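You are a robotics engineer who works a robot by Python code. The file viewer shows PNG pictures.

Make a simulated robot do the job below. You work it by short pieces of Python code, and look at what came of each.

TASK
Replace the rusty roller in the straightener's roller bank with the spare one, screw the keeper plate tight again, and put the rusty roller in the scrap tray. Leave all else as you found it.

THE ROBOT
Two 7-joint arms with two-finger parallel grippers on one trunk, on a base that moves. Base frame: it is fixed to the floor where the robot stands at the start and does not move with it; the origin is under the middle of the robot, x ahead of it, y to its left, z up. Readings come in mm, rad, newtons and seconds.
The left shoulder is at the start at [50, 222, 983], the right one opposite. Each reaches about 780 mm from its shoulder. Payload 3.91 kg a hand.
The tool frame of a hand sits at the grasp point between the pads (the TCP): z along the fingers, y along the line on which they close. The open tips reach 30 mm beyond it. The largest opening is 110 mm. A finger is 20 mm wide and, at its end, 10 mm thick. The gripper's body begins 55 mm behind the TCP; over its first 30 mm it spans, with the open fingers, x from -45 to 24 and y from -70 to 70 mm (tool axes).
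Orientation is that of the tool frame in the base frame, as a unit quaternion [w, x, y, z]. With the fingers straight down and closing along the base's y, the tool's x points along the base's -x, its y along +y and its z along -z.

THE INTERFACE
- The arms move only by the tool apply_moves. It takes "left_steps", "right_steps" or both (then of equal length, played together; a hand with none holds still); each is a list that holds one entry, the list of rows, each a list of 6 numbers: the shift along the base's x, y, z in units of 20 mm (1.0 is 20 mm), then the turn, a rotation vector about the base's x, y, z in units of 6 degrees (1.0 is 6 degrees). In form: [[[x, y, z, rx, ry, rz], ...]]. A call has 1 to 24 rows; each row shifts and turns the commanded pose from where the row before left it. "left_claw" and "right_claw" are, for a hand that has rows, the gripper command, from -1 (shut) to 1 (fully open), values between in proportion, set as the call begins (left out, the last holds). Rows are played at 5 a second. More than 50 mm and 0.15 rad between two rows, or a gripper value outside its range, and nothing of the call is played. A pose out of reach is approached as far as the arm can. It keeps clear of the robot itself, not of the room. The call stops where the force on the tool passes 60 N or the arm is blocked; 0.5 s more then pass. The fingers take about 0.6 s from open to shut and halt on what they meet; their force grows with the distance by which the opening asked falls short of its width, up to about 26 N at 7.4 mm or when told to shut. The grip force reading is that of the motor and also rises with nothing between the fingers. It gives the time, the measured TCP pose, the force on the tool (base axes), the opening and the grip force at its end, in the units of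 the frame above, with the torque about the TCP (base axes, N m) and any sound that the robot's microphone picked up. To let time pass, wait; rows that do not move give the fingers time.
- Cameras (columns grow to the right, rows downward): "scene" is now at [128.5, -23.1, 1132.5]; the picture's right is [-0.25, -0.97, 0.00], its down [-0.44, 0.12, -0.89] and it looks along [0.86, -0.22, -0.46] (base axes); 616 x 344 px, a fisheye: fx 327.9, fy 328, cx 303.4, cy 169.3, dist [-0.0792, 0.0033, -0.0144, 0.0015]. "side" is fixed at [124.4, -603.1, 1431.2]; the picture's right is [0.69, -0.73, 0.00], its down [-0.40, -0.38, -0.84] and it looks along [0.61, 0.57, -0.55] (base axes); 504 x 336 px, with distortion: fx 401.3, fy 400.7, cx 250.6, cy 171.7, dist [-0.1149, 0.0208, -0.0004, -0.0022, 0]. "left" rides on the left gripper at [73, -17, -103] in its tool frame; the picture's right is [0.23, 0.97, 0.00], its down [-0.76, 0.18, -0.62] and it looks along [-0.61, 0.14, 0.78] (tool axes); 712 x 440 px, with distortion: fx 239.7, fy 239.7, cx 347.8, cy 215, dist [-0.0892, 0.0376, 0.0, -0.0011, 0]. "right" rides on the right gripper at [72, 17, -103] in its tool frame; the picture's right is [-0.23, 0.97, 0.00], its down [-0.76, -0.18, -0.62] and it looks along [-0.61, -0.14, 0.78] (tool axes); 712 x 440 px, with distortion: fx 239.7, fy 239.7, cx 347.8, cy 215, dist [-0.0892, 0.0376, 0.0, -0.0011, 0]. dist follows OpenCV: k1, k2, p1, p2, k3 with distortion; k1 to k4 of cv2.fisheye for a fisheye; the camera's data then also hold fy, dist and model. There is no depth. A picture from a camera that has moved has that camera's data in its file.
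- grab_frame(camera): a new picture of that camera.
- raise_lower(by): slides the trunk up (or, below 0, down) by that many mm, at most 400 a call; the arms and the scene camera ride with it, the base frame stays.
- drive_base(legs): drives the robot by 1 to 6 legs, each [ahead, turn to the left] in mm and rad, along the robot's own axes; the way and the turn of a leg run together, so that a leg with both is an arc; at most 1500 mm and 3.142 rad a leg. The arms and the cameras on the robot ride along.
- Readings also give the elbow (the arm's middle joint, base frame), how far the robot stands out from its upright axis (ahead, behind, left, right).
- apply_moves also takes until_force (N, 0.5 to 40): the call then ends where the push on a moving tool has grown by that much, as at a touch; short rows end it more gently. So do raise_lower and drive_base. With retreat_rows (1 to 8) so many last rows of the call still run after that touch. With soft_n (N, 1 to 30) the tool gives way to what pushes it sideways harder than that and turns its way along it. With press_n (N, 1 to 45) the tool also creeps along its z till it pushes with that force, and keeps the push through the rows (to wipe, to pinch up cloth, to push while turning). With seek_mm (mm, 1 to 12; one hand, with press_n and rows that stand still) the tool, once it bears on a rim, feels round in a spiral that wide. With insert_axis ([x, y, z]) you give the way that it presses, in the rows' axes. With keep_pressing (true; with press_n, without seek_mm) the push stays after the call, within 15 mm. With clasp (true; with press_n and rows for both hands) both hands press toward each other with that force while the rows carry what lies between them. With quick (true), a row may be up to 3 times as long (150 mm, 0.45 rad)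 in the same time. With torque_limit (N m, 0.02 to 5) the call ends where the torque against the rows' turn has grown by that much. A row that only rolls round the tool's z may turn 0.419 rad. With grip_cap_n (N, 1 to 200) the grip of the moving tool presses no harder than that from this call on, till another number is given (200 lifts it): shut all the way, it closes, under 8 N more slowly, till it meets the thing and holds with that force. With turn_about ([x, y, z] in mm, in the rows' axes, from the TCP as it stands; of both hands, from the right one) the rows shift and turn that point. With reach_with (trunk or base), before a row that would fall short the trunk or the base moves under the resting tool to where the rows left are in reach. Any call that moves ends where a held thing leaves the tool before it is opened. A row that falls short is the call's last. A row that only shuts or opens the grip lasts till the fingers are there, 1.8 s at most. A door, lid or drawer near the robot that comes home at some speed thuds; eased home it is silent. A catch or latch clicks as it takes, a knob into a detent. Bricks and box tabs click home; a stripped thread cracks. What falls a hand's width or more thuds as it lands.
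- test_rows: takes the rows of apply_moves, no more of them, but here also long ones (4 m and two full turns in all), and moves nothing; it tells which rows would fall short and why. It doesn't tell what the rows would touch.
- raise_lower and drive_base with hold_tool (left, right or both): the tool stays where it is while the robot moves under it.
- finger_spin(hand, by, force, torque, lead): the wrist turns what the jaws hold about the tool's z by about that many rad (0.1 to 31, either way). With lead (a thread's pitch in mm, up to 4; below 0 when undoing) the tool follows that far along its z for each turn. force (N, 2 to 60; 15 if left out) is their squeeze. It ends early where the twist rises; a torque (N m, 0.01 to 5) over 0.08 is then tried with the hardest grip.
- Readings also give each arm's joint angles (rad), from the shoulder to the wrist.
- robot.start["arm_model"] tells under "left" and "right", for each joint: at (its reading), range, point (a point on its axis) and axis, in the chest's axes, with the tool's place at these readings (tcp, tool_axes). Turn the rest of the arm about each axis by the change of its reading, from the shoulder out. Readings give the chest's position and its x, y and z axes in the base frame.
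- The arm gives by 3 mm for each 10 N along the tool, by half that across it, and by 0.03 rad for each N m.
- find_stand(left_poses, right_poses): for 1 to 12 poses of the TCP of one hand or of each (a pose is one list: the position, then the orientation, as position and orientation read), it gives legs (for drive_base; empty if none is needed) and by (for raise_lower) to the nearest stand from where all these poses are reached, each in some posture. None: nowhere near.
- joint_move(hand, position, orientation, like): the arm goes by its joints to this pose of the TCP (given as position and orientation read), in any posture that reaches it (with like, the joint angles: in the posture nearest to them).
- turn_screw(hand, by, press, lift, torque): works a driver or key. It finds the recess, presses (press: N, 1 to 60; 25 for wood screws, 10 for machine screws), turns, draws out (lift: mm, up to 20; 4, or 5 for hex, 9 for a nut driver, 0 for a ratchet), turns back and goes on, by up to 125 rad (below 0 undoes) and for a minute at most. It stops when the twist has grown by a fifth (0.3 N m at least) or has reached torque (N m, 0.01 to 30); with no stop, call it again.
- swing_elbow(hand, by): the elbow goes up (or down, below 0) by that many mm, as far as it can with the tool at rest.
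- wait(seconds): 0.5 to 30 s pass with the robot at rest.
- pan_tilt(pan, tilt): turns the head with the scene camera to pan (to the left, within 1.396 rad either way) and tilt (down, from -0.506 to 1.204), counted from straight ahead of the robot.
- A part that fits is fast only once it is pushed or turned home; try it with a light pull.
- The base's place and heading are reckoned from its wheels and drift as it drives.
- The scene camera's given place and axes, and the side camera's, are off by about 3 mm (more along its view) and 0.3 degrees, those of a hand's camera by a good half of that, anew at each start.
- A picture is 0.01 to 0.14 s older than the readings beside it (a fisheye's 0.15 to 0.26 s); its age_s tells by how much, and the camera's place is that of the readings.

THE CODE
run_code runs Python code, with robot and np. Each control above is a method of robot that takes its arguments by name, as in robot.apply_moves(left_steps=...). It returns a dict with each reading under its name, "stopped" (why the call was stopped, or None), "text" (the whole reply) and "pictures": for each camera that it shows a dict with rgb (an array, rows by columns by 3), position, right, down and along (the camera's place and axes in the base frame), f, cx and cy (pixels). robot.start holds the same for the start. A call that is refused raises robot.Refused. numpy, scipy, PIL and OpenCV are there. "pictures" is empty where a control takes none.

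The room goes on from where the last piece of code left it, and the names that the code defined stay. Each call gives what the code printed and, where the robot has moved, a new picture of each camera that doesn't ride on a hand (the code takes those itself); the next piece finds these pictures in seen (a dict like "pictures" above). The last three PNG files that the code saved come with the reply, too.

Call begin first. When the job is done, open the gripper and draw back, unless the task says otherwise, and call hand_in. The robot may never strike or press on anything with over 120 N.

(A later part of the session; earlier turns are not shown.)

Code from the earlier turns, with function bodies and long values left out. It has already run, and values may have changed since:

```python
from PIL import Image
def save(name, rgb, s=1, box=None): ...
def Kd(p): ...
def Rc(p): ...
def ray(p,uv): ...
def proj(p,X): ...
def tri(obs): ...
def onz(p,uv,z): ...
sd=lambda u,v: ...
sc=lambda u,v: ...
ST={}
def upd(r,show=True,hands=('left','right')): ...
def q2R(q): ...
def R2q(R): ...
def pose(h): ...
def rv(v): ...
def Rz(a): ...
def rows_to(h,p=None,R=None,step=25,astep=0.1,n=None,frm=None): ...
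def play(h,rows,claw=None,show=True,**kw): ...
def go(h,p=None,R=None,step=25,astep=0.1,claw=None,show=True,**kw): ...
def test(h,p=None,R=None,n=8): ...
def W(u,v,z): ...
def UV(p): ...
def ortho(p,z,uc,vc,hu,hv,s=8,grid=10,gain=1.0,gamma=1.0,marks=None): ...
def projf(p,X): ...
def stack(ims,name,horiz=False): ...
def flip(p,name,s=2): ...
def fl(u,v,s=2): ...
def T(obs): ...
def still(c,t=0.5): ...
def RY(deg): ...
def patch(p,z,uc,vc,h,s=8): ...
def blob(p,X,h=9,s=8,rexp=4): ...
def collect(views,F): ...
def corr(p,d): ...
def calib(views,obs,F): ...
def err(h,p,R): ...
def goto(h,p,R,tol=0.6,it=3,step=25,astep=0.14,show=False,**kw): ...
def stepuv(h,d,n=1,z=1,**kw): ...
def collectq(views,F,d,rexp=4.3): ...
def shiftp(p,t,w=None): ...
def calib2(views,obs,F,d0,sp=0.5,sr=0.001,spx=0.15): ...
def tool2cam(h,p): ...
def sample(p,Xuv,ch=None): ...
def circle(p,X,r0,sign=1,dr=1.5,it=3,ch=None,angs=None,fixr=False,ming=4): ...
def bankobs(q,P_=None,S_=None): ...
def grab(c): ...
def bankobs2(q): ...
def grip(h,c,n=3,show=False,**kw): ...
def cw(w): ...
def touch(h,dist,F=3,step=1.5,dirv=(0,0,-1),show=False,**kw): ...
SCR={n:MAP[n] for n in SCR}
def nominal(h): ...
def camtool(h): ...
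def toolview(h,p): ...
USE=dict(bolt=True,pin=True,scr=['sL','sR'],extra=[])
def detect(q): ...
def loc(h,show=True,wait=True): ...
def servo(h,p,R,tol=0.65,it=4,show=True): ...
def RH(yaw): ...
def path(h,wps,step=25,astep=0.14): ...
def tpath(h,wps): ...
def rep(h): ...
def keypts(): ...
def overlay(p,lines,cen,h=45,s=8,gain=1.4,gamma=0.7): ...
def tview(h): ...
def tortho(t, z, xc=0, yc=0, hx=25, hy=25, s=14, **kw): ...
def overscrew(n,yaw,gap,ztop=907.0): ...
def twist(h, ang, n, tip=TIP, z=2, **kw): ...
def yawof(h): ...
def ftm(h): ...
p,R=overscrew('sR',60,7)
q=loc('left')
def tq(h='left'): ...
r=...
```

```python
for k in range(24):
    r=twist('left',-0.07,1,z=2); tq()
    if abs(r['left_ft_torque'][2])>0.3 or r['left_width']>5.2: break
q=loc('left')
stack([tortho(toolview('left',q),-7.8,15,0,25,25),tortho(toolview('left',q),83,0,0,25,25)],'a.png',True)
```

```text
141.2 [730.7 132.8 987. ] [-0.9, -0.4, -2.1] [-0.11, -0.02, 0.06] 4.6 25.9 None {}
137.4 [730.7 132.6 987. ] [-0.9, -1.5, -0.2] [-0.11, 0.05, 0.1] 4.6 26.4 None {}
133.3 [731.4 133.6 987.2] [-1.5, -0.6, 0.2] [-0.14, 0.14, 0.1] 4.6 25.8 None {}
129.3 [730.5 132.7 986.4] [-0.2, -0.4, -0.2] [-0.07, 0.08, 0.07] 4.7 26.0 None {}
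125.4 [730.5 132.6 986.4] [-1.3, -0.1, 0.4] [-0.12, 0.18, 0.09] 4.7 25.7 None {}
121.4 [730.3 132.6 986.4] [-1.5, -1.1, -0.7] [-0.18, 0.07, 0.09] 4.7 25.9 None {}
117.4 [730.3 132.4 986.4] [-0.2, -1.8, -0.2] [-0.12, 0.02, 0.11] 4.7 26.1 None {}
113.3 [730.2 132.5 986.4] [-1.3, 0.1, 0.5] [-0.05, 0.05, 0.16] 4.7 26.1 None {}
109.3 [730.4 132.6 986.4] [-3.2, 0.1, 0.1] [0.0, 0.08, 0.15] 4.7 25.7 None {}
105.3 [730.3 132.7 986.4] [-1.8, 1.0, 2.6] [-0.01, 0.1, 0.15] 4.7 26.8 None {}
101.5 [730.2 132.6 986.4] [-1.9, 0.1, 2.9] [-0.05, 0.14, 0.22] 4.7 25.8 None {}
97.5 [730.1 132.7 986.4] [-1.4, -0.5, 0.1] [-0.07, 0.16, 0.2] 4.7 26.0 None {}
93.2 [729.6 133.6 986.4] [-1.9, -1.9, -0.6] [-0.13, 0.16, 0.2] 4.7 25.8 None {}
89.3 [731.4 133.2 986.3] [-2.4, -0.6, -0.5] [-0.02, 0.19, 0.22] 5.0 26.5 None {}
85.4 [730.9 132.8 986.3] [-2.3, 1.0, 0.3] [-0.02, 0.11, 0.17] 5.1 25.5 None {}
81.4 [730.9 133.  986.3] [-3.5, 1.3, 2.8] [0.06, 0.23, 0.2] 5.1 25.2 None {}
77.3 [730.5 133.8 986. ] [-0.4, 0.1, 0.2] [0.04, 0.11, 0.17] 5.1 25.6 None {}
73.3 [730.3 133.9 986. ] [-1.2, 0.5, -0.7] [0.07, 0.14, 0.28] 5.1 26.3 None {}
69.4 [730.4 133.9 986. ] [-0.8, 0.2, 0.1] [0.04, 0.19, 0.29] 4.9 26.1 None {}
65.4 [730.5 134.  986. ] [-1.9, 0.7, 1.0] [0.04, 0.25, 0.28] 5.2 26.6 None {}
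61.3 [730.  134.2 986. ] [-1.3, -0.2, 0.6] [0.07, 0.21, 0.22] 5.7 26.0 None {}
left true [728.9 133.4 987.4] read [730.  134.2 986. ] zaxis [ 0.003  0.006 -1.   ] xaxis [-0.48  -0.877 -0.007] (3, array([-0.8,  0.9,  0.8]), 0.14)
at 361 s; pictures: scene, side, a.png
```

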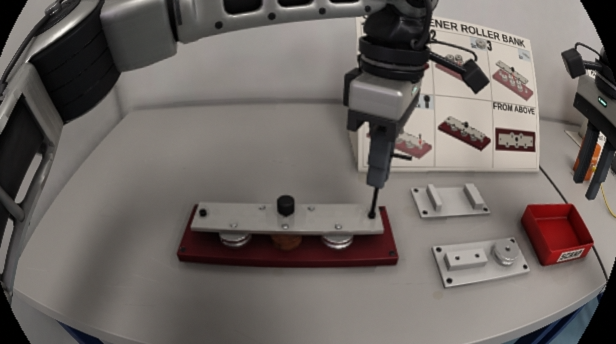

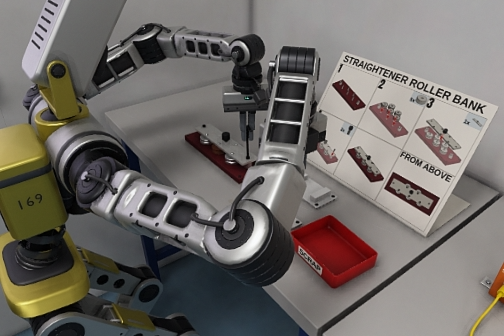

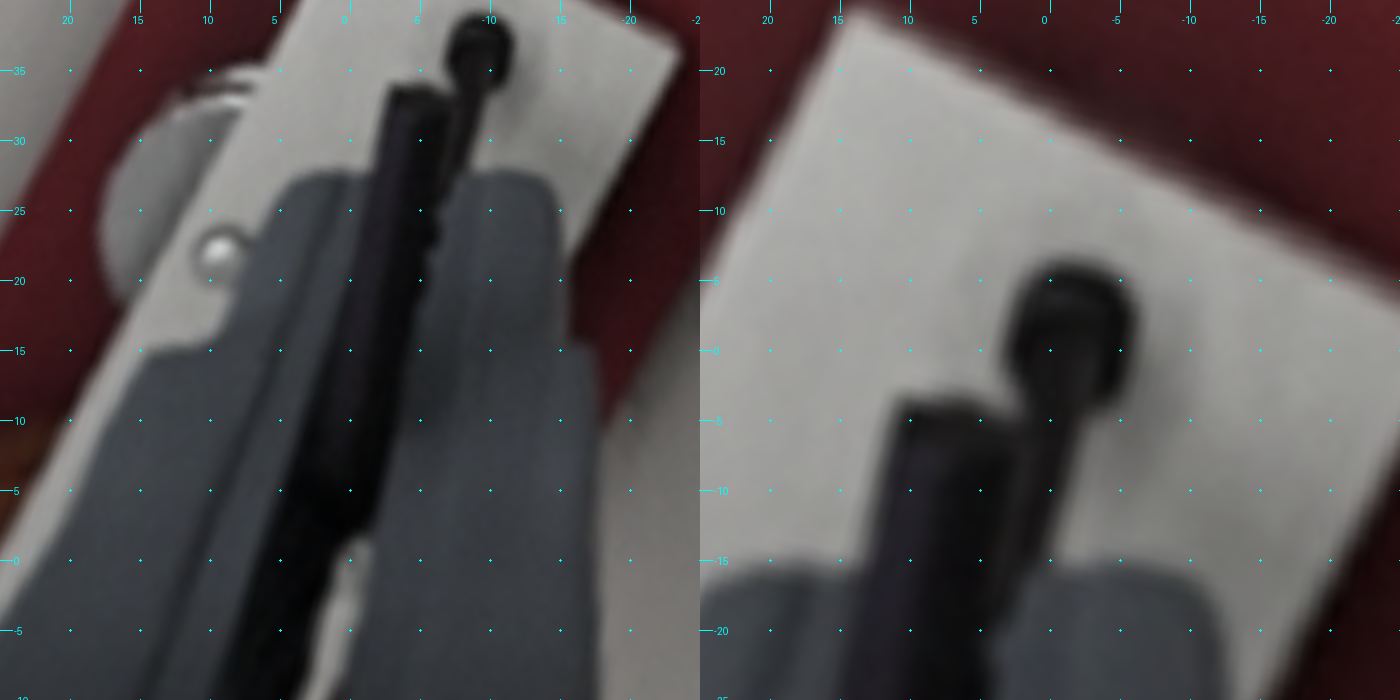

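```python
for k in range(22):
    r=twist('left',0.07 if k<8 else 0.14,1,z=2); tq()
q=loc('left')
stack([tortho(toolview('left',q),-7.8,15,0,25,25),tortho(toolview('left',q),83,0,0,25,25)],'a.png',True)
```

```text
65.4 [730.5 133.8 986.1] [-1.4, 2.6, 1.0] [0.14, 0.11, 0.12] 5.0 25.9 None {}
69.2 [730.9 133.9 986.1] [-1.5, 0.6, 0.9] [0.02, 0.12, 0.08] 4.4 25.6 None {}
73.1 [730.6 133.9 986.1] [0.2, 0.5, -0.6] [0.02, 0.03, -0.01] 4.4 26.1 None {}
77.1 [730.6 134.  986. ] [-0.1, 1.0, -0.4] [0.07, -0.03, -0.01] 4.3 25.8 None {}
81.0 [730.6 133.6 986. ] [1.1, 1.7, 0.4] [0.14, -0.03, -0.02] 4.3 25.9 None {}
85.0 [730.5 133.9 986. ] [0.4, -1.1, 0.4] [0.03, -0.02, -0.06] 4.3 26.3 None {}
88.9 [730.6 133.8 986. ] [0.6, 0.0, 0.6] [-0.06, -0.07, -0.18] 4.4 25.9 None {}
93.2 [730.8 132.8 985.8] [0.4, -0.3, 0.0] [-0.12, -0.03, -0.19] 4.6 26.5 None {}
101.2 [730.8 133.  985.8] [0.4, -0.6, 0.4] [-0.06, 0.03, -0.12] 4.6 25.9 None {}
109.3 [730.9 133.1 985.8] [1.5, 0.1, -0.7] [-0.03, -0.05, -0.18] 4.6 26.1 None {}
117.2 [731.4 133.5 987.2] [0.4, -0.4, 0.8] [-0.04, 0.02, -0.12] 4.6 25.5 None {}
125.3 [731.4 133.1 987.2] [0.7, 1.4, 0.3] [0.09, -0.02, -0.16] 4.6 26.0 None {}
133.4 [731.2 131.1 986.9] [0.5, 3.3, -0.1] [0.12, 0.0, -0.1] 4.6 26.2 None {}
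141.4 [731.  131.5 986.9] [0.3, 0.0, 0.5] [0.0, -0.02, -0.09] 4.6 26.2 None {}
149.4 [731.3 131.  986.9] [-0.8, 2.2, -0.9] [0.1, 0.09, -0.12] 4.6 25.8 None {}
157.6 [731.  131.5 986.9] [-0.5, 0.4, -0.4] [-0.02, 0.08, -0.06] 4.6 26.2 None {}
165.8 [731.8 133.6 986.9] [-1.0, 1.8, -0.1] [0.13, 0.13, 0.02] 4.6 26.1 None {}
173.6 [733.1 132.4 986.3] [-1.7, 1.6, 0.1] [0.05, 0.14, -0.02] 4.6 26.0 None {}
-178.3 [732.8 132.6 986.3] [-2.5, 0.6, -0.2] [0.06, 0.22, -0.02] 4.6 26.4 None {}
-170.5 [732.8 132.8 986.4] [-1.6, -0.2, -0.1] [0.02, 0.1, -0.01] 4.6 26.2 None {}
-162.3 [733.5 133.  986.4] [-2.7, 0.0, 0.5] [0.05, 0.15, -0.02] 4.6 26.0 None {}
-153.9 [732.3 133.6 986.6] [-2.2, 0.7, 0.6] [0.05, 0.17, -0.01] 4.6 25.6 None {}
left true [731.7 132.4 987.3] read [732.2 133.5 986.6] zaxis [-0.017 -0.    -1.   ] xaxis [ 0.899  0.438 -0.015] (4, array([-1.8,  0.3,  0.8]), 0.09)
at 378 s; pictures: scene, side, a.png
```

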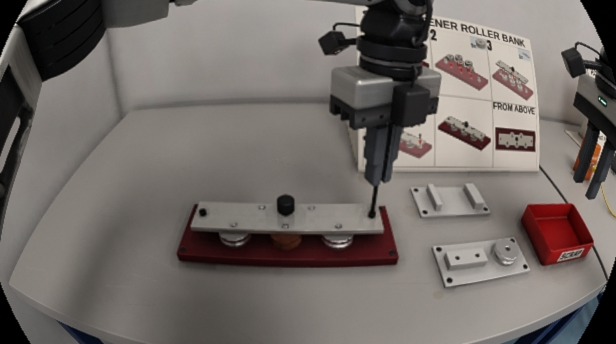

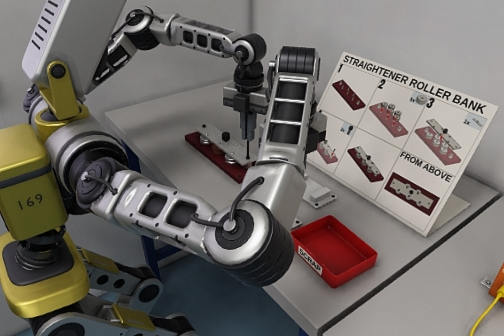

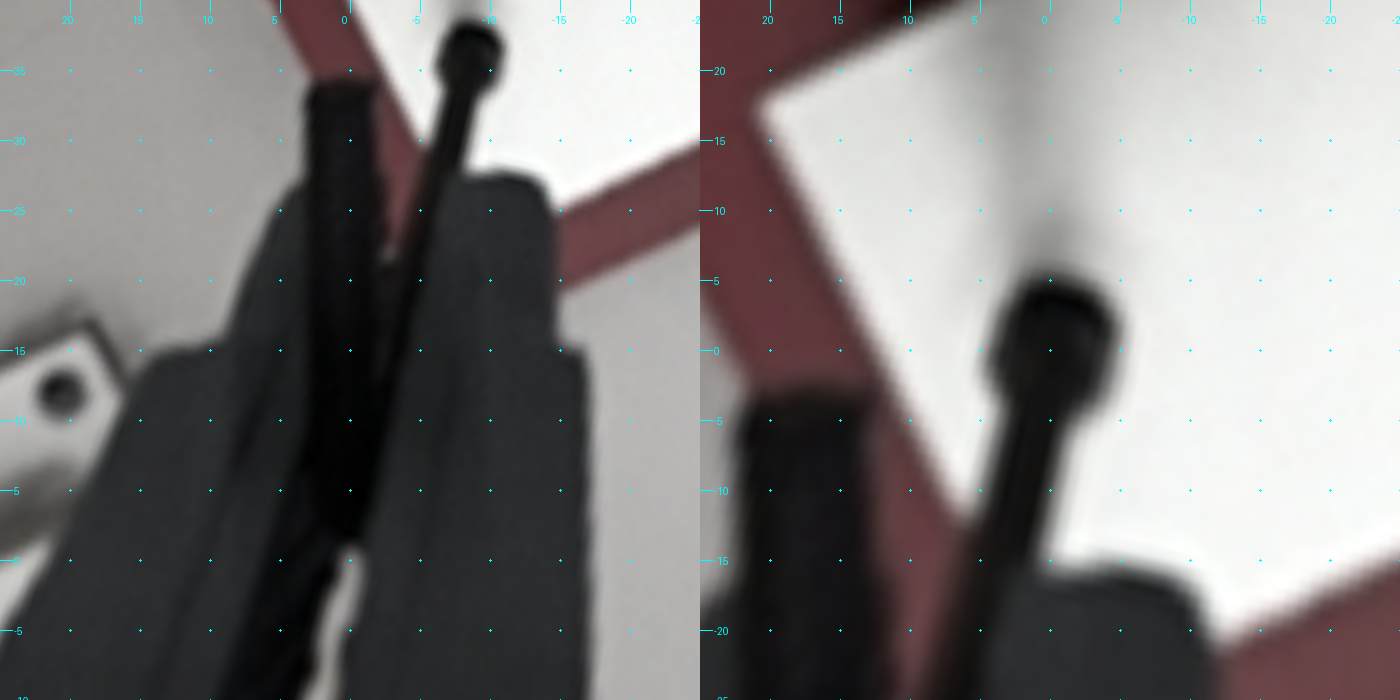

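```python
stepuv('left',[0,0,8],n=4); stepuv('left',[0,0,40],n=3); print(ST['left_width'],ST['left_ft_force'])
go('left',W(728,348,1035),RY(198.7),astep=0.14,show=False)
go('left',W(728,348,1030),RY(258.7),astep=0.14,show=False); rep('left')
q=loc('left'); t=toolview('left',q)
stack([tortho(t,-7.8,15,0,25,25),tortho(t,83,0,0,25,25)],'a.png',True)
```

```text
4.6 [0.9, -0.1, -0.4]
left [ 728.1  349.9 1028.2] elbow [ 534.6  563.6 1241. ] [2.424, 0.478, -2.15, 1.649, -0.84, 1.45, 2.258] w 4.5 F [-0.1, 0.0, -0.1] chest [ 303.   212.1 1042.4]
left true [ 727.5  349.2 1028.8] read [ 727.8  349.8 1028.3] zaxis [-0.002  0.002 -1.   ] xaxis [0.194 0.981 0.001] None
at 385 s; pictures: scene, side, a.png
```

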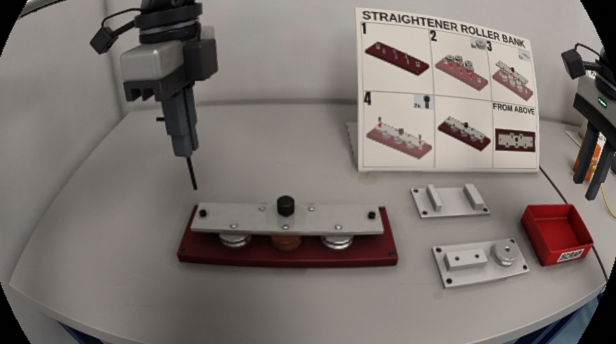

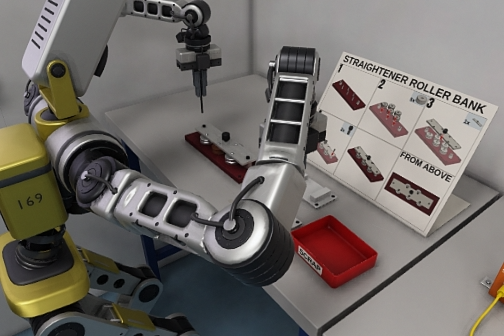

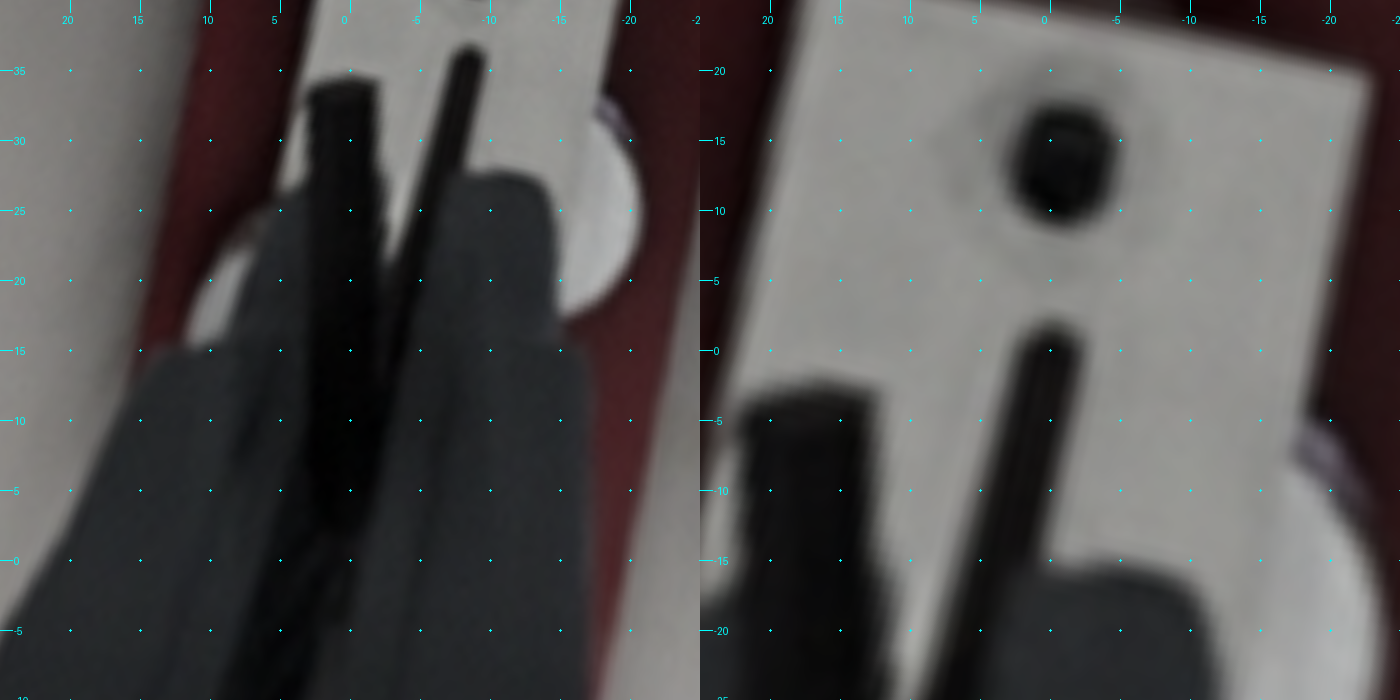

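```python
TIP=np.array([-0.4,-0.1,83.0])
USE.update(scr=['sL','sR'],bolt=False)
p,R=overscrew('sL',258.7,24); go('left',p,R,step=6,show=False)
q=servo('left',p,R,tol=0.5,it=6); q=loc('left')
stepuv('left',[0,0,-18],n=4)
r=touch('left',14,F=3,step=0.7); tq()
```

```text
left servo [ 728.5  349.3 1014.7] err [ 0.  -0.2 -0.7] [-0.002 -0.006  0.   ] n 6
left true [ 728.5  349.2 1014.6] read [ 730.   350.1 1015.7] zaxis [-0.006  0.002 -1.   ] xaxis [0.196 0.981 0.001] (1, array([-1.9, -1. ,  0.2]), 0.04)
STOPPED stopped in row 20 (left hand): the force on the tool changed by as much as was asked; the commanded pose now lies on the row's line, as far along as the tool got
-101.2 [729.3 349.8 986.5] [0.1, 0.1, -0.4] [-0.02, 0.01, -0.02] 4.5 26.0 stopped in row 20 (left hand): the force on the tool changed by as much as was asked; the commanded pose now lies on the row's line, as far along as the tool got {}
at 399 s; pictures: scene, side
```

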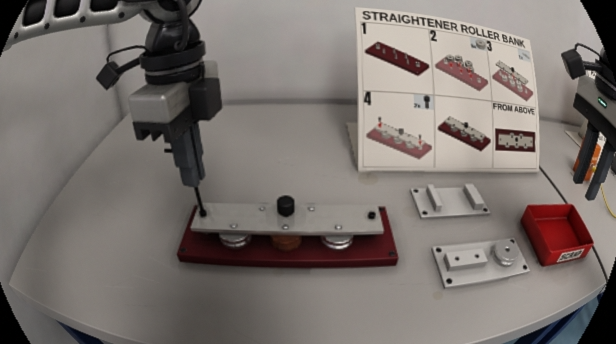

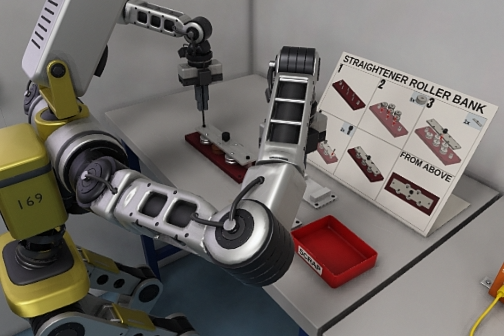

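```python
LOG=[]
for k in range(26):
    r=twist('left',-0.14,1,z=2); tq(); LOG.append((yawof('left')%360,r['left_ft_torque'][2]))
    if np.mean([l[1] for l in LOG[-2:]])>0.17 or r['left_width']>4.9: break
```

```text
-109.2 [731.  349.1 985.4] [0.7, -1.5, -0.7] [-0.08, 0.03, 0.01] 4.5 25.8 None {}
-117.4 [730.8 350.  987.1] [-0.4, -1.9, 0.7] [-0.23, 0.01, 0.01] 4.5 25.9 None {}
-125.2 [730.4 349.2 986.7] [-0.2, -0.4, -0.3] [-0.03, -0.01, 0.01] 4.5 25.8 None {}
-133.6 [730.4 349.6 986.7] [-0.4, -3.2, 0.7] [-0.18, 0.0, 0.02] 4.5 26.3 None {}
-141.5 [730.2 350.1 986. ] [-0.2, -3.3, -0.3] [-0.15, 0.01, 0.0] 4.5 25.8 None {}
-149.3 [730.1 349.  986.1] [-0.8, -1.0, -0.8] [-0.1, 0.02, 0.0] 4.5 25.8 None {}
-157.7 [729.1 348.6 986.1] [1.6, -2.4, -0.8] [-0.17, -0.08, 0.02] 4.5 26.3 None {}
-165.5 [729.1 348.7 986.1] [1.2, -2.6, -0.5] [-0.24, -0.11, 0.02] 4.5 25.5 None {}
-173.4 [729.3 348.3 986.1] [-0.4, -2.4, 1.7] [-0.22, -0.02, 0.04] 4.6 26.0 None {}
178.3 [729.2 348.7 986. ] [1.2, -3.7, -0.3] [-0.22, -0.11, 0.01] 4.6 26.5 None {}
170.3 [729.2 348.6 986. ] [0.9, -3.3, -0.6] [-0.27, -0.13, 0.04] 4.6 25.8 None {}
162.5 [729.  348.3 986. ] [1.3, -3.6, 0.9] [-0.25, -0.07, 0.02] 4.6 26.3 None {}
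154.1 [728.8 348.1 986. ] [0.8, -3.4, -0.3] [-0.27, -0.11, -0.03] 4.6 25.7 None {}
146.1 [728.8 349.  986. ] [1.1, -3.1, -0.8] [-0.3, -0.08, 0.0] 4.6 25.7 None {}
138.3 [728.8 349.  986. ] [0.6, -3.2, -0.6] [-0.22, -0.01, 0.02] 4.6 26.1 None {}
130.2 [728.7 348.9 986. ] [-0.2, -3.9, -0.6] [-0.27, -0.01, -0.01] 4.5 25.9 None {}
122.5 [729.6 351.  985.6] [0.2, -1.8, 1.0] [-0.2, 0.01, 0.02] 4.5 26.0 None {}
114.3 [729.6 350.8 985.5] [-1.6, -3.1, 0.2] [-0.22, 0.02, 0.01] 4.5 25.6 None {}
106.3 [730.1 351.3 985.5] [-2.4, -1.7, -0.2] [-0.16, 0.12, -0.01] 4.5 25.8 None {}
98.3 [729.  349.9 985.9] [-2.2, -2.8, 0.0] [-0.16, 0.14, 0.05] 4.5 26.2 None {}
90.3 [728.6 349.9 985.9] [-0.2, -2.8, 0.3] [-0.13, 0.06, 0.06] 4.5 26.2 None {}
82.2 [729.2 350.1 985.9] [-2.1, -2.3, -1.0] [-0.1, 0.08, 0.11] 4.5 25.8 None {}
74.4 [729.5 350.2 985.9] [-3.3, -2.3, -0.2] [-0.14, 0.18, 0.07] 4.6 25.6 None {}
66.3 [729.3 350.  985.9] [-1.2, -1.5, -0.6] [-0.07, 0.06, 0.1] 4.6 25.9 None {}
58.4 [729.4 349.9 985.9] [1.1, -1.0, -0.7] [0.03, 0.03, 0.11] 4.6 26.0 None {}
50.4 [731.  349.7 986.4] [-0.1, -1.0, 1.2] [-0.01, 0.03, 0.14] 4.6 26.0 None {}
at 417 s; pictures: scene, side
```

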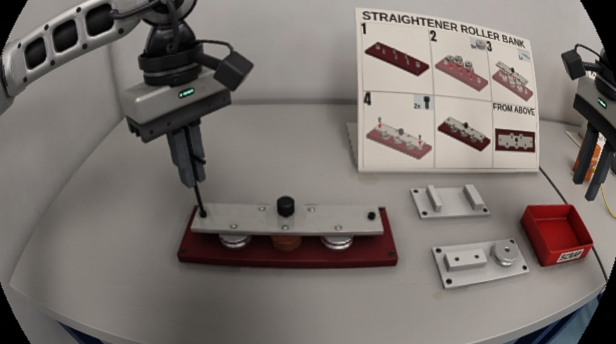

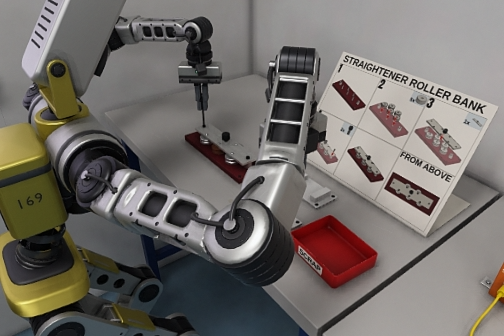

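```python
r=twist('left',2.8,20,z=2); tq()
r=twist('left',-0.12,2,z=2); tq()
stepuv('left',[0,0,8],n=4); stepuv('left',[0,0,50],n=3); print(ST['left_width'],ST['left_ft_force'])
go('left',W(700,420,1060),RY(120),astep=0.14,show=False)
go('left',W(660,540,1060),RY(60),astep=0.14,show=False); rep('left')
t=tview('left'); stack([tortho(t,-7.8,15,0,25,25),tortho(t,83,0,0,25,25)],'a.png',True)
```

```text
-149.0 [730.6 350.9 985.5] [-2.1, -2.1, 2.9] [-0.11, 0.12, -0.02] 4.6 25.8 None {}
-155.8 [730.6 351.2 985.6] [-1.4, -2.5, -1.2] [-0.19, 0.05, 0.02] 4.5 25.6 None {}
4.5 [-0.1, 1.2, -0.1]
left [ 660.6  538.  1062. ] elbow [ 458.9  701.5 1123.1] [2.194, 1.148, -1.607, 1.831, -1.166, 2.0, -1.347] w 4.5 F [-0.5, 0.9, -0.6] chest [ 303.   213.4 1041.2]
at 430 s; pictures: scene, side, a.png
```

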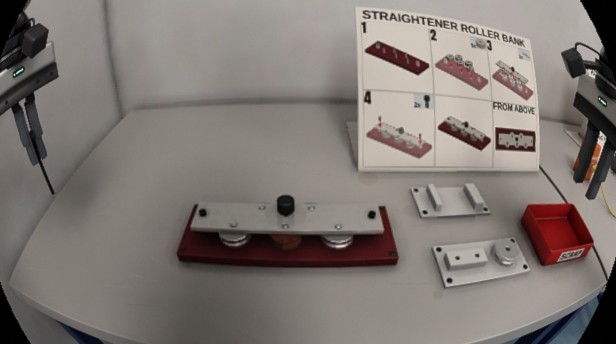

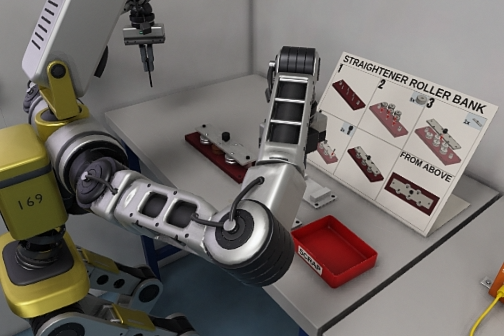

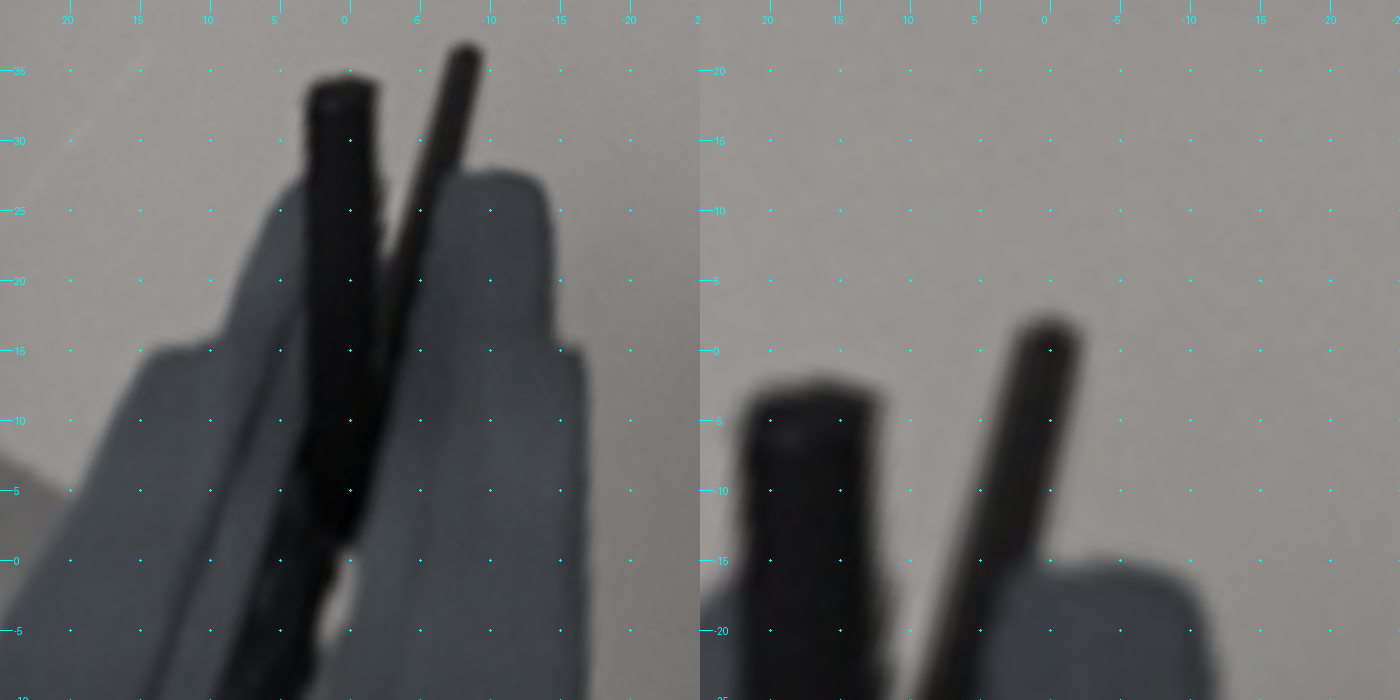

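```python
print(ST['stands out'])
go('left',W(720,510,1080),RY(60),step=15,show=False); rep('left')
go('left',W(820,520,1080),RY(100),step=20,show=False); rep('left'); print(ST['stands out'])
USE.update(bolt=True,scr=['sL','sR'])
grip('right',cw(20))
go('right',W(700,40,1020),RY(-90),show=False)
HB=[]
for (u,v,z,yw) in [(690,10,950,0),(667,0,940,-90),(650,0,950,-180)]:
    go('right',W(u,v,z),RY(yw),astep=0.14,show=False); HB.append(loc('right'))
stack([ortho(q,877,670,-25,30,70,8) for q in HB],'a.png')
```

```text
[423.0, 293.0, 548.0, 568.0]
left [ 720.6  512.5 1080. ] elbow [ 492.8  665.5 1172.1] [2.309, 0.911, -1.841, 1.571, -1.121, 1.89, -1.442] w 4.5 F [0.3, -0.4, 0.9] chest [ 302.9  214.2 1042.1]
left [ 819.5  518.7 1079.9] elbow [ 554.   598.4 1177.9] [2.182, 0.625, -1.906, 1.03, -1.168, 1.855, -1.031] w 4.5 F [0.8, 0.2, 0.0] chest [ 303.   214.1 1042.1]
[581.0, 293.0, 447.0, 568.0]
right true [690.   10.4 949.2] read [691.4  10.3 949.6] zaxis [ 0.001  0.005 -1.   ] xaxis [-1.    -0.001 -0.001] (7, array([-0.3, -1.3, -0.5]), 0.08)
right true [665.2  -1.1 940.1] read [665.6  -0.8 938.9] zaxis [ 0.    -0.001 -1.   ] xaxis [-0.002  1.    -0.001] (6, array([-0.6,  0.1, -0.8]), 0.06)
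right true [648.7  -0.1 951.2] read [648.7   0.7 951.5] zaxis [ 0.     0.003 -1.   ] xaxis [1.    0.002 0.   ] (5, array([-0.4,  0.6, -0.6]), 0.07)
at 446 s; pictures: scene, side, a.png
```

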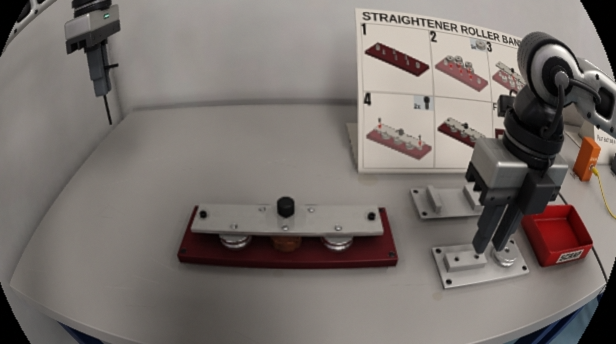

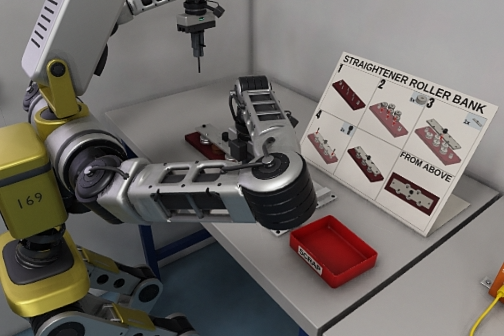

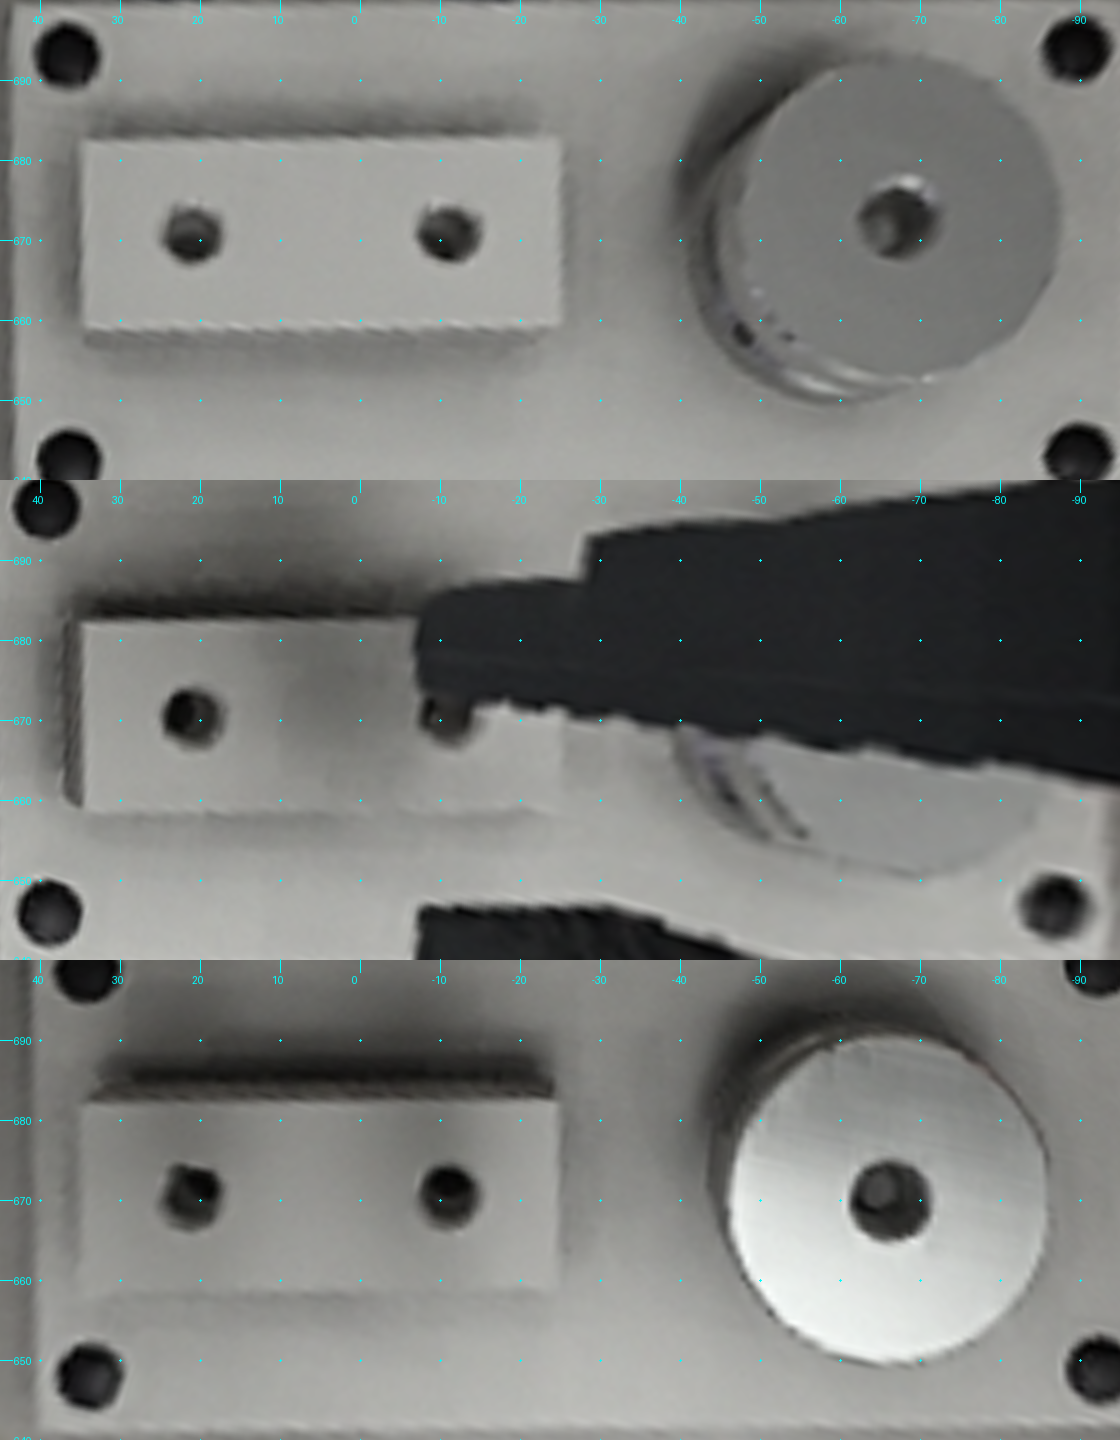

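```python
HOLE={'sL':np.array([670.6,20.9,877.]),'sR':np.array([670.8,-11.1,877.])}
go('right',W(680,30,990),RY(-120),astep=0.14,show=False)
sx=SCR['sR']
go('right',W(sx[0],sx[1],975),RY(-90),astep=0.14,show=False)
q=servo('right',W(sx[0],sx[1],955),RY(-90),tol=0.55,it=5)
USE.update(scr=['sL'])
stepuv('right',[0,0,-17],n=5)
r=touch('right',12,F=2,step=0.8); rep('right')
stepuv('right',[0,0,1],z=2); q=loc('right')
stack([ortho(q,904.3,sx[0],sx[1],25,25,14,grid=5,marks=[(sx[0],sx[1],5)]),tortho(toolview('right',q),q['TP'][2]-904.3,0,0,25,25)],'a.png',True)
```

```text
right servo [730.1 132.6 954.7] err [-0.2 -0.2  0.3] [0.001 0.003 0.002] n 1
STOPPED stopped in row 10 (right hand): the force on the tool changed by as much as was asked; the commanded pose now lies on the row's line, as far along as the tool got
right [730.3 132.1 930.8] elbow [ 615.4 -132.3 1120.5] [1.88, 0.517, -1.698, 1.747, -1.306, 1.55, -0.339] w 20.1 F [0.4, -0.3, 0.0] chest [ 302.2  213.4 1042.3]
right true [729.9 132.  931.9] read [730.4 131.8 931.2] zaxis [ 0.004 -0.001 -1.   ] xaxis [ 0.002  1.    -0.001] (4, array([-0.3,  0.2, -0.7]), 0.05)
at 457 s; pictures: scene, side, a.png
```

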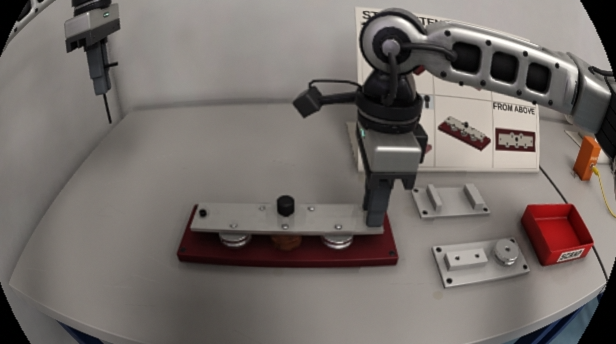

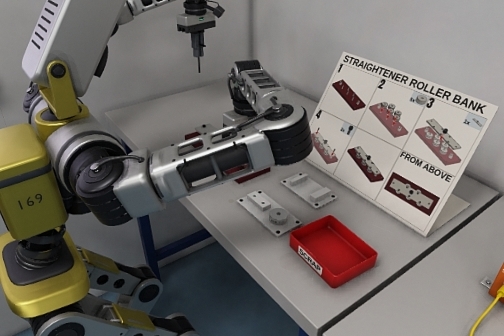

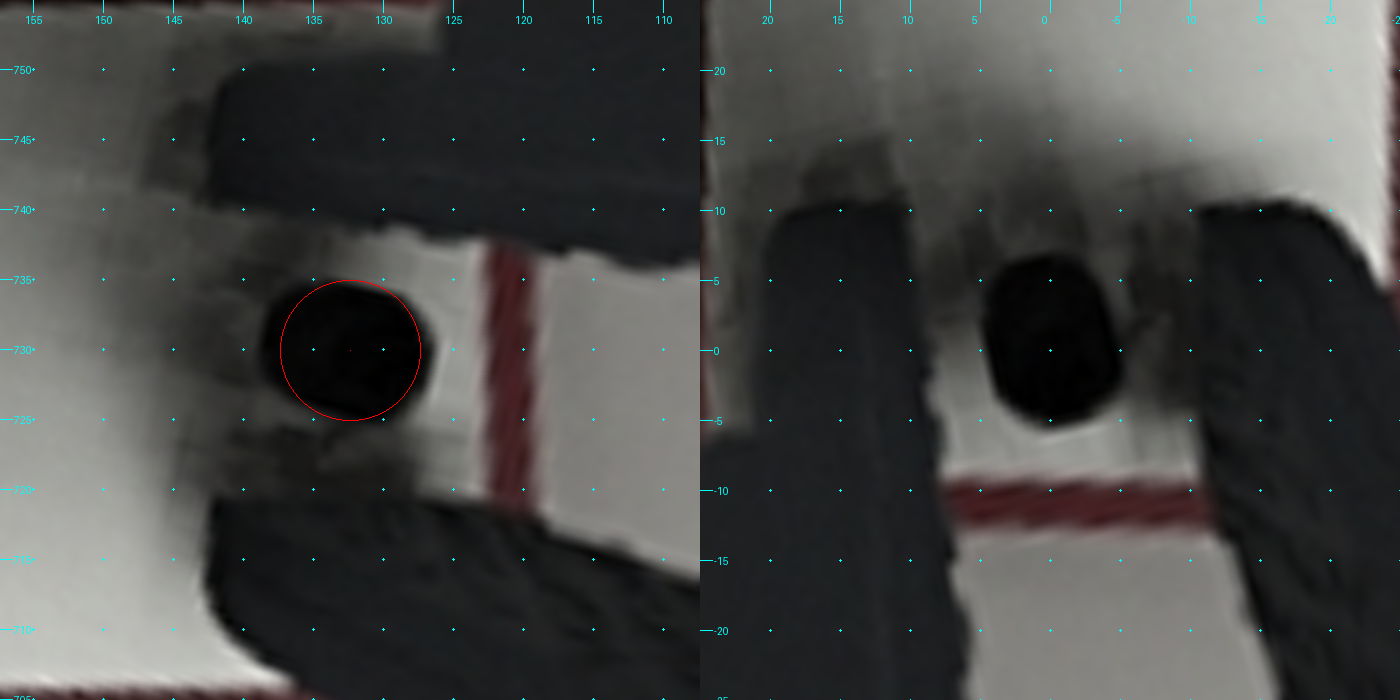

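```python
r=robot.finger_spin(hand='right',by=-12.6,force=15,lead=-1.0); upd(r,hands=('right',)); rep('right'); print(yawof('right'))
q=loc('right')
def headview(q,name='a.png',sx=None,zt=27.5):
    t=toolview('right',q)
    stack([tortho(t,zt,0,0,25,25,gain=1.6,gamma=.7),Image.fromarray(q['rgb']).crop((250,90,450,270)).resize((778,700),Image.BICUBIC)],name,True)
headview(q)
```

```text
r p [744.4, -1.4, 933.2] q [0.002, 0.754, 0.657, 0.003] F [-0.5, 0.4, -0.2] T [0.03, 0.0, -0.05] w 15.7 g 0.0
   {'time_s': 509.9, 'fingers rolled': -12.601, 'strokes': 6}
right [732.5 132.6 933.2] elbow [ 628.  -127.9 1052.4] [1.59, 0.499, -1.328, 1.747, -1.515, 1.813, -0.34] w 15.7 F [-0.5, 0.4, -0.2] chest [ 302.2  213.4 1042.4]
-87.5
right true [730.1 132.4 933.3] read [732.5 132.6 933.2] zaxis [ 0.007  0.    -1.   ] xaxis [-0.043  0.999  0.   ] (4, array([-0.1, -0.3, -0.3]), 0.09)
at 510 s; pictures: scene, side, a.png
```

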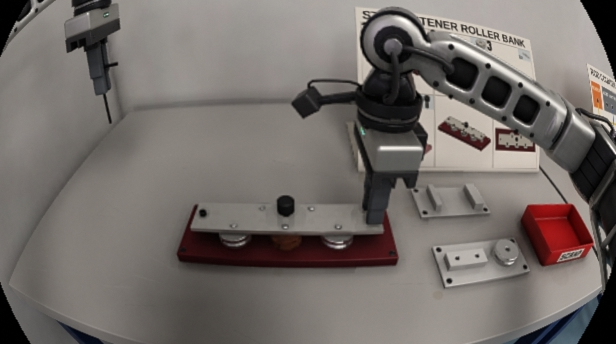

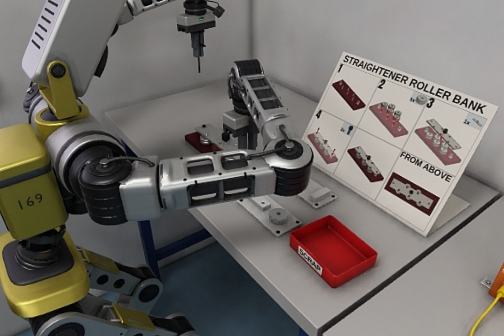

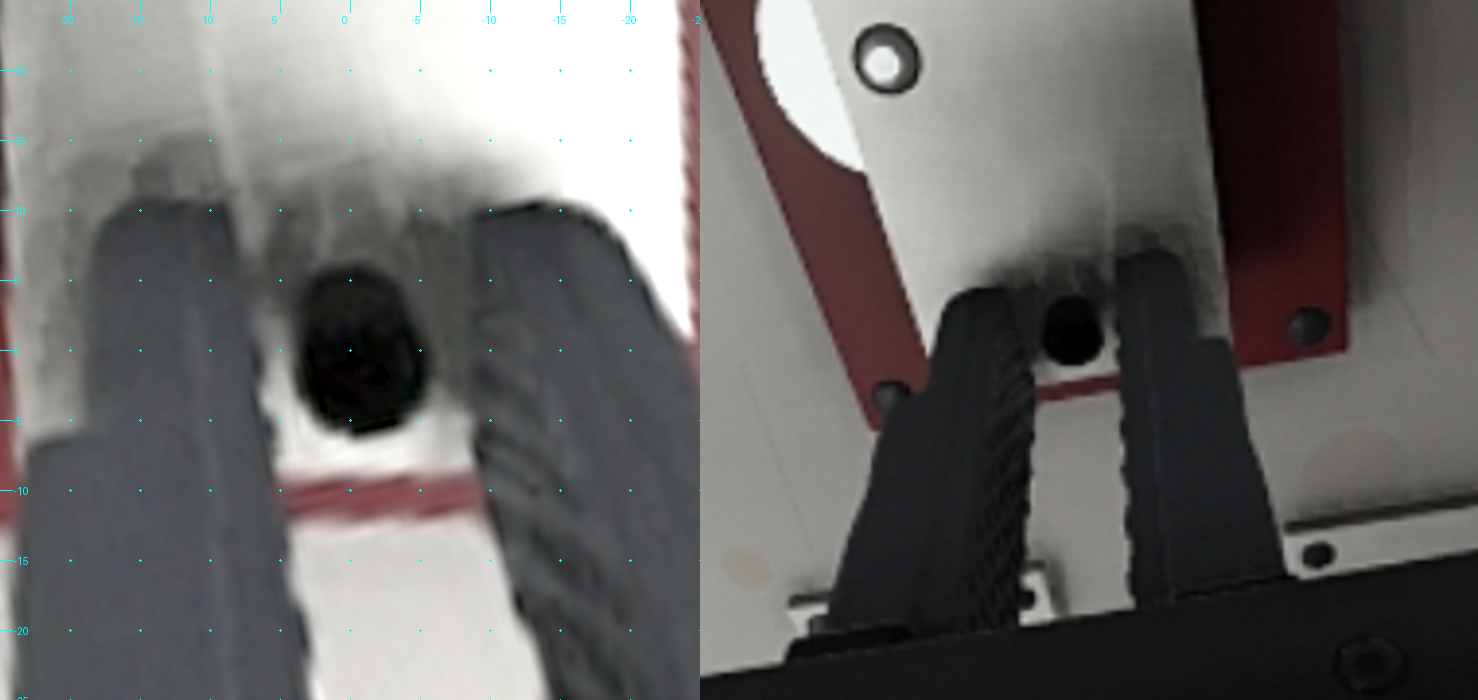

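```python
stepuv('right',[-0.5,0,-1.2],z=2); loc('right')
r=robot.finger_spin(hand='right',by=-31,force=15,lead=-1.0); upd(r,hands=('right',)); rep('right'); print(yawof('right'))
q=loc('right'); headview(q,zt=26.5)
```

```text
right true [730.  132.4 932.1] read [731.  132.9 932.2] zaxis [ 0.007  0.    -1.   ] xaxis [-0.043  0.999  0.   ] (3, array([-0.9, -0.6, -0.2]), 0.11)
r p [742.6, -1.3, 935.2] q [0.005, -0.283, 0.959, -0.001] F [0.4, 0.5, 0.9] T [-0.01, 0.03, -0.01] w 15.7 g 0.1
   {'time_s': 578.1, 'fingers rolled': -17.977, 'strokes': 7}
right [730.7 132.4 935.2] elbow [ 629.1 -127.7 1043.9] [1.557, 0.497, -1.292, 1.752, -1.541, 1.834, -2.62] w 15.7 F [0.4, 0.5, 0.9] chest [ 301.3  213.4 1044.9]
43.3
right true [729.1 132.5 934.5] read [730.7 132.4 935.2] zaxis [ 0.01   0.004 -1.   ] xaxis [-0.728 -0.685 -0.01 ] (5, array([ 0.3, -0.6, -0.1]), 0.05)
at 579 s; pictures: scene, side, a.png
```

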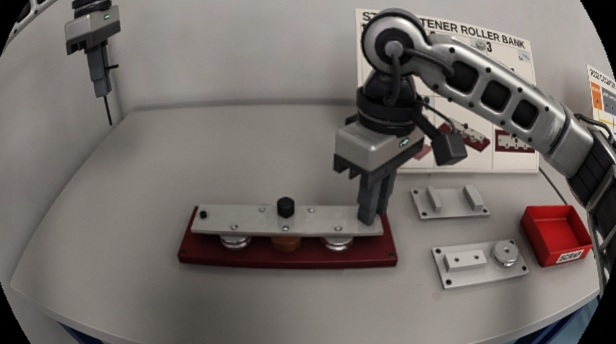

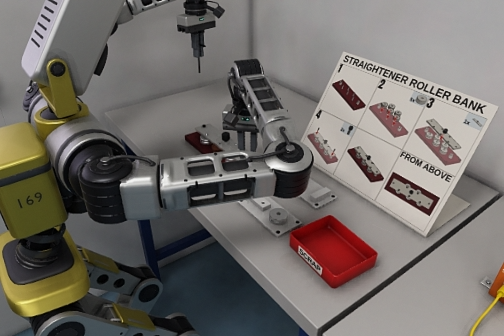

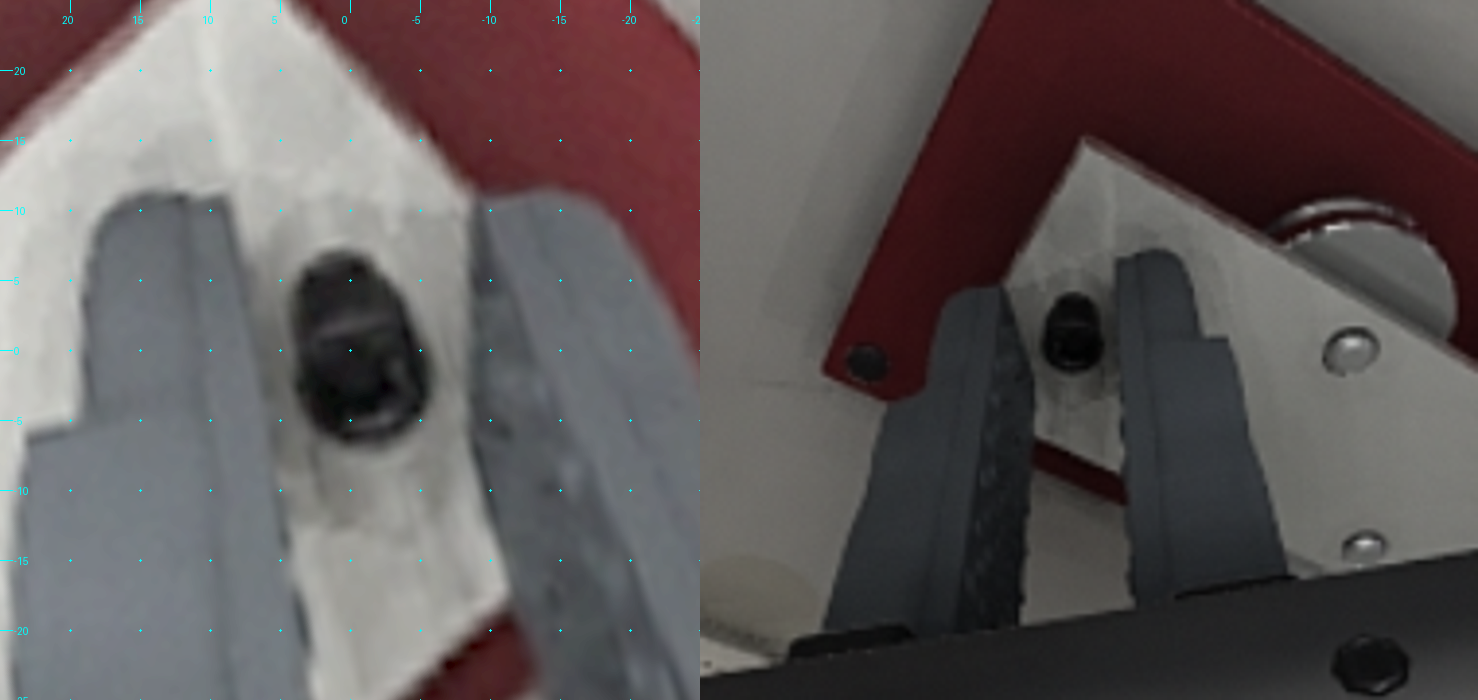

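```python
z0=q['TP'][2]
q=servo('right',W(sx[0],sx[1],z0),RY(yawof('right')),tol=0.6,it=2)
r=robot.finger_spin(hand='right',by=-31,force=15,lead=-1.0); upd(r,hands=('right',)); rep('right'); print(yawof('right'))
q=loc('right'); headview(q,zt=26.5)
```

```text
right servo [730.5 132.7 934.4] err [-0.5 -0.3  0.1] [-0.003  0.     0.001] n 1
r p [742.5, -1.0, 940.0] q [0.002, -0.283, 0.959, 0.003] F [0.6, -0.2, 0.3] T [0.02, 0.0, 0.0] w 8.6 g 17.7
   {'stopped': 'it has come off its thread and is still held', 'time_s': 595.2, 'fingers rolled': -3.142, 'strokes': 2}
right [730.6 132.7 940. ] elbow [ 623.7 -133.5 1073.5] [1.674, 0.511, -1.403, 1.735, -1.443, 1.763, -2.635] w 8.6 F [0.6, -0.2, 0.3] chest [ 303.2  213.1 1040.1]
43.3
right true [729.8 132.4 940.2] read [730.6 132.7 940. ] zaxis [-0.     0.007 -1.   ] xaxis [-0.728 -0.686 -0.005] (6, array([ 0.4, -0.6, -0.4]), 0.06)
at 596 s; pictures: scene, side, a.png
```

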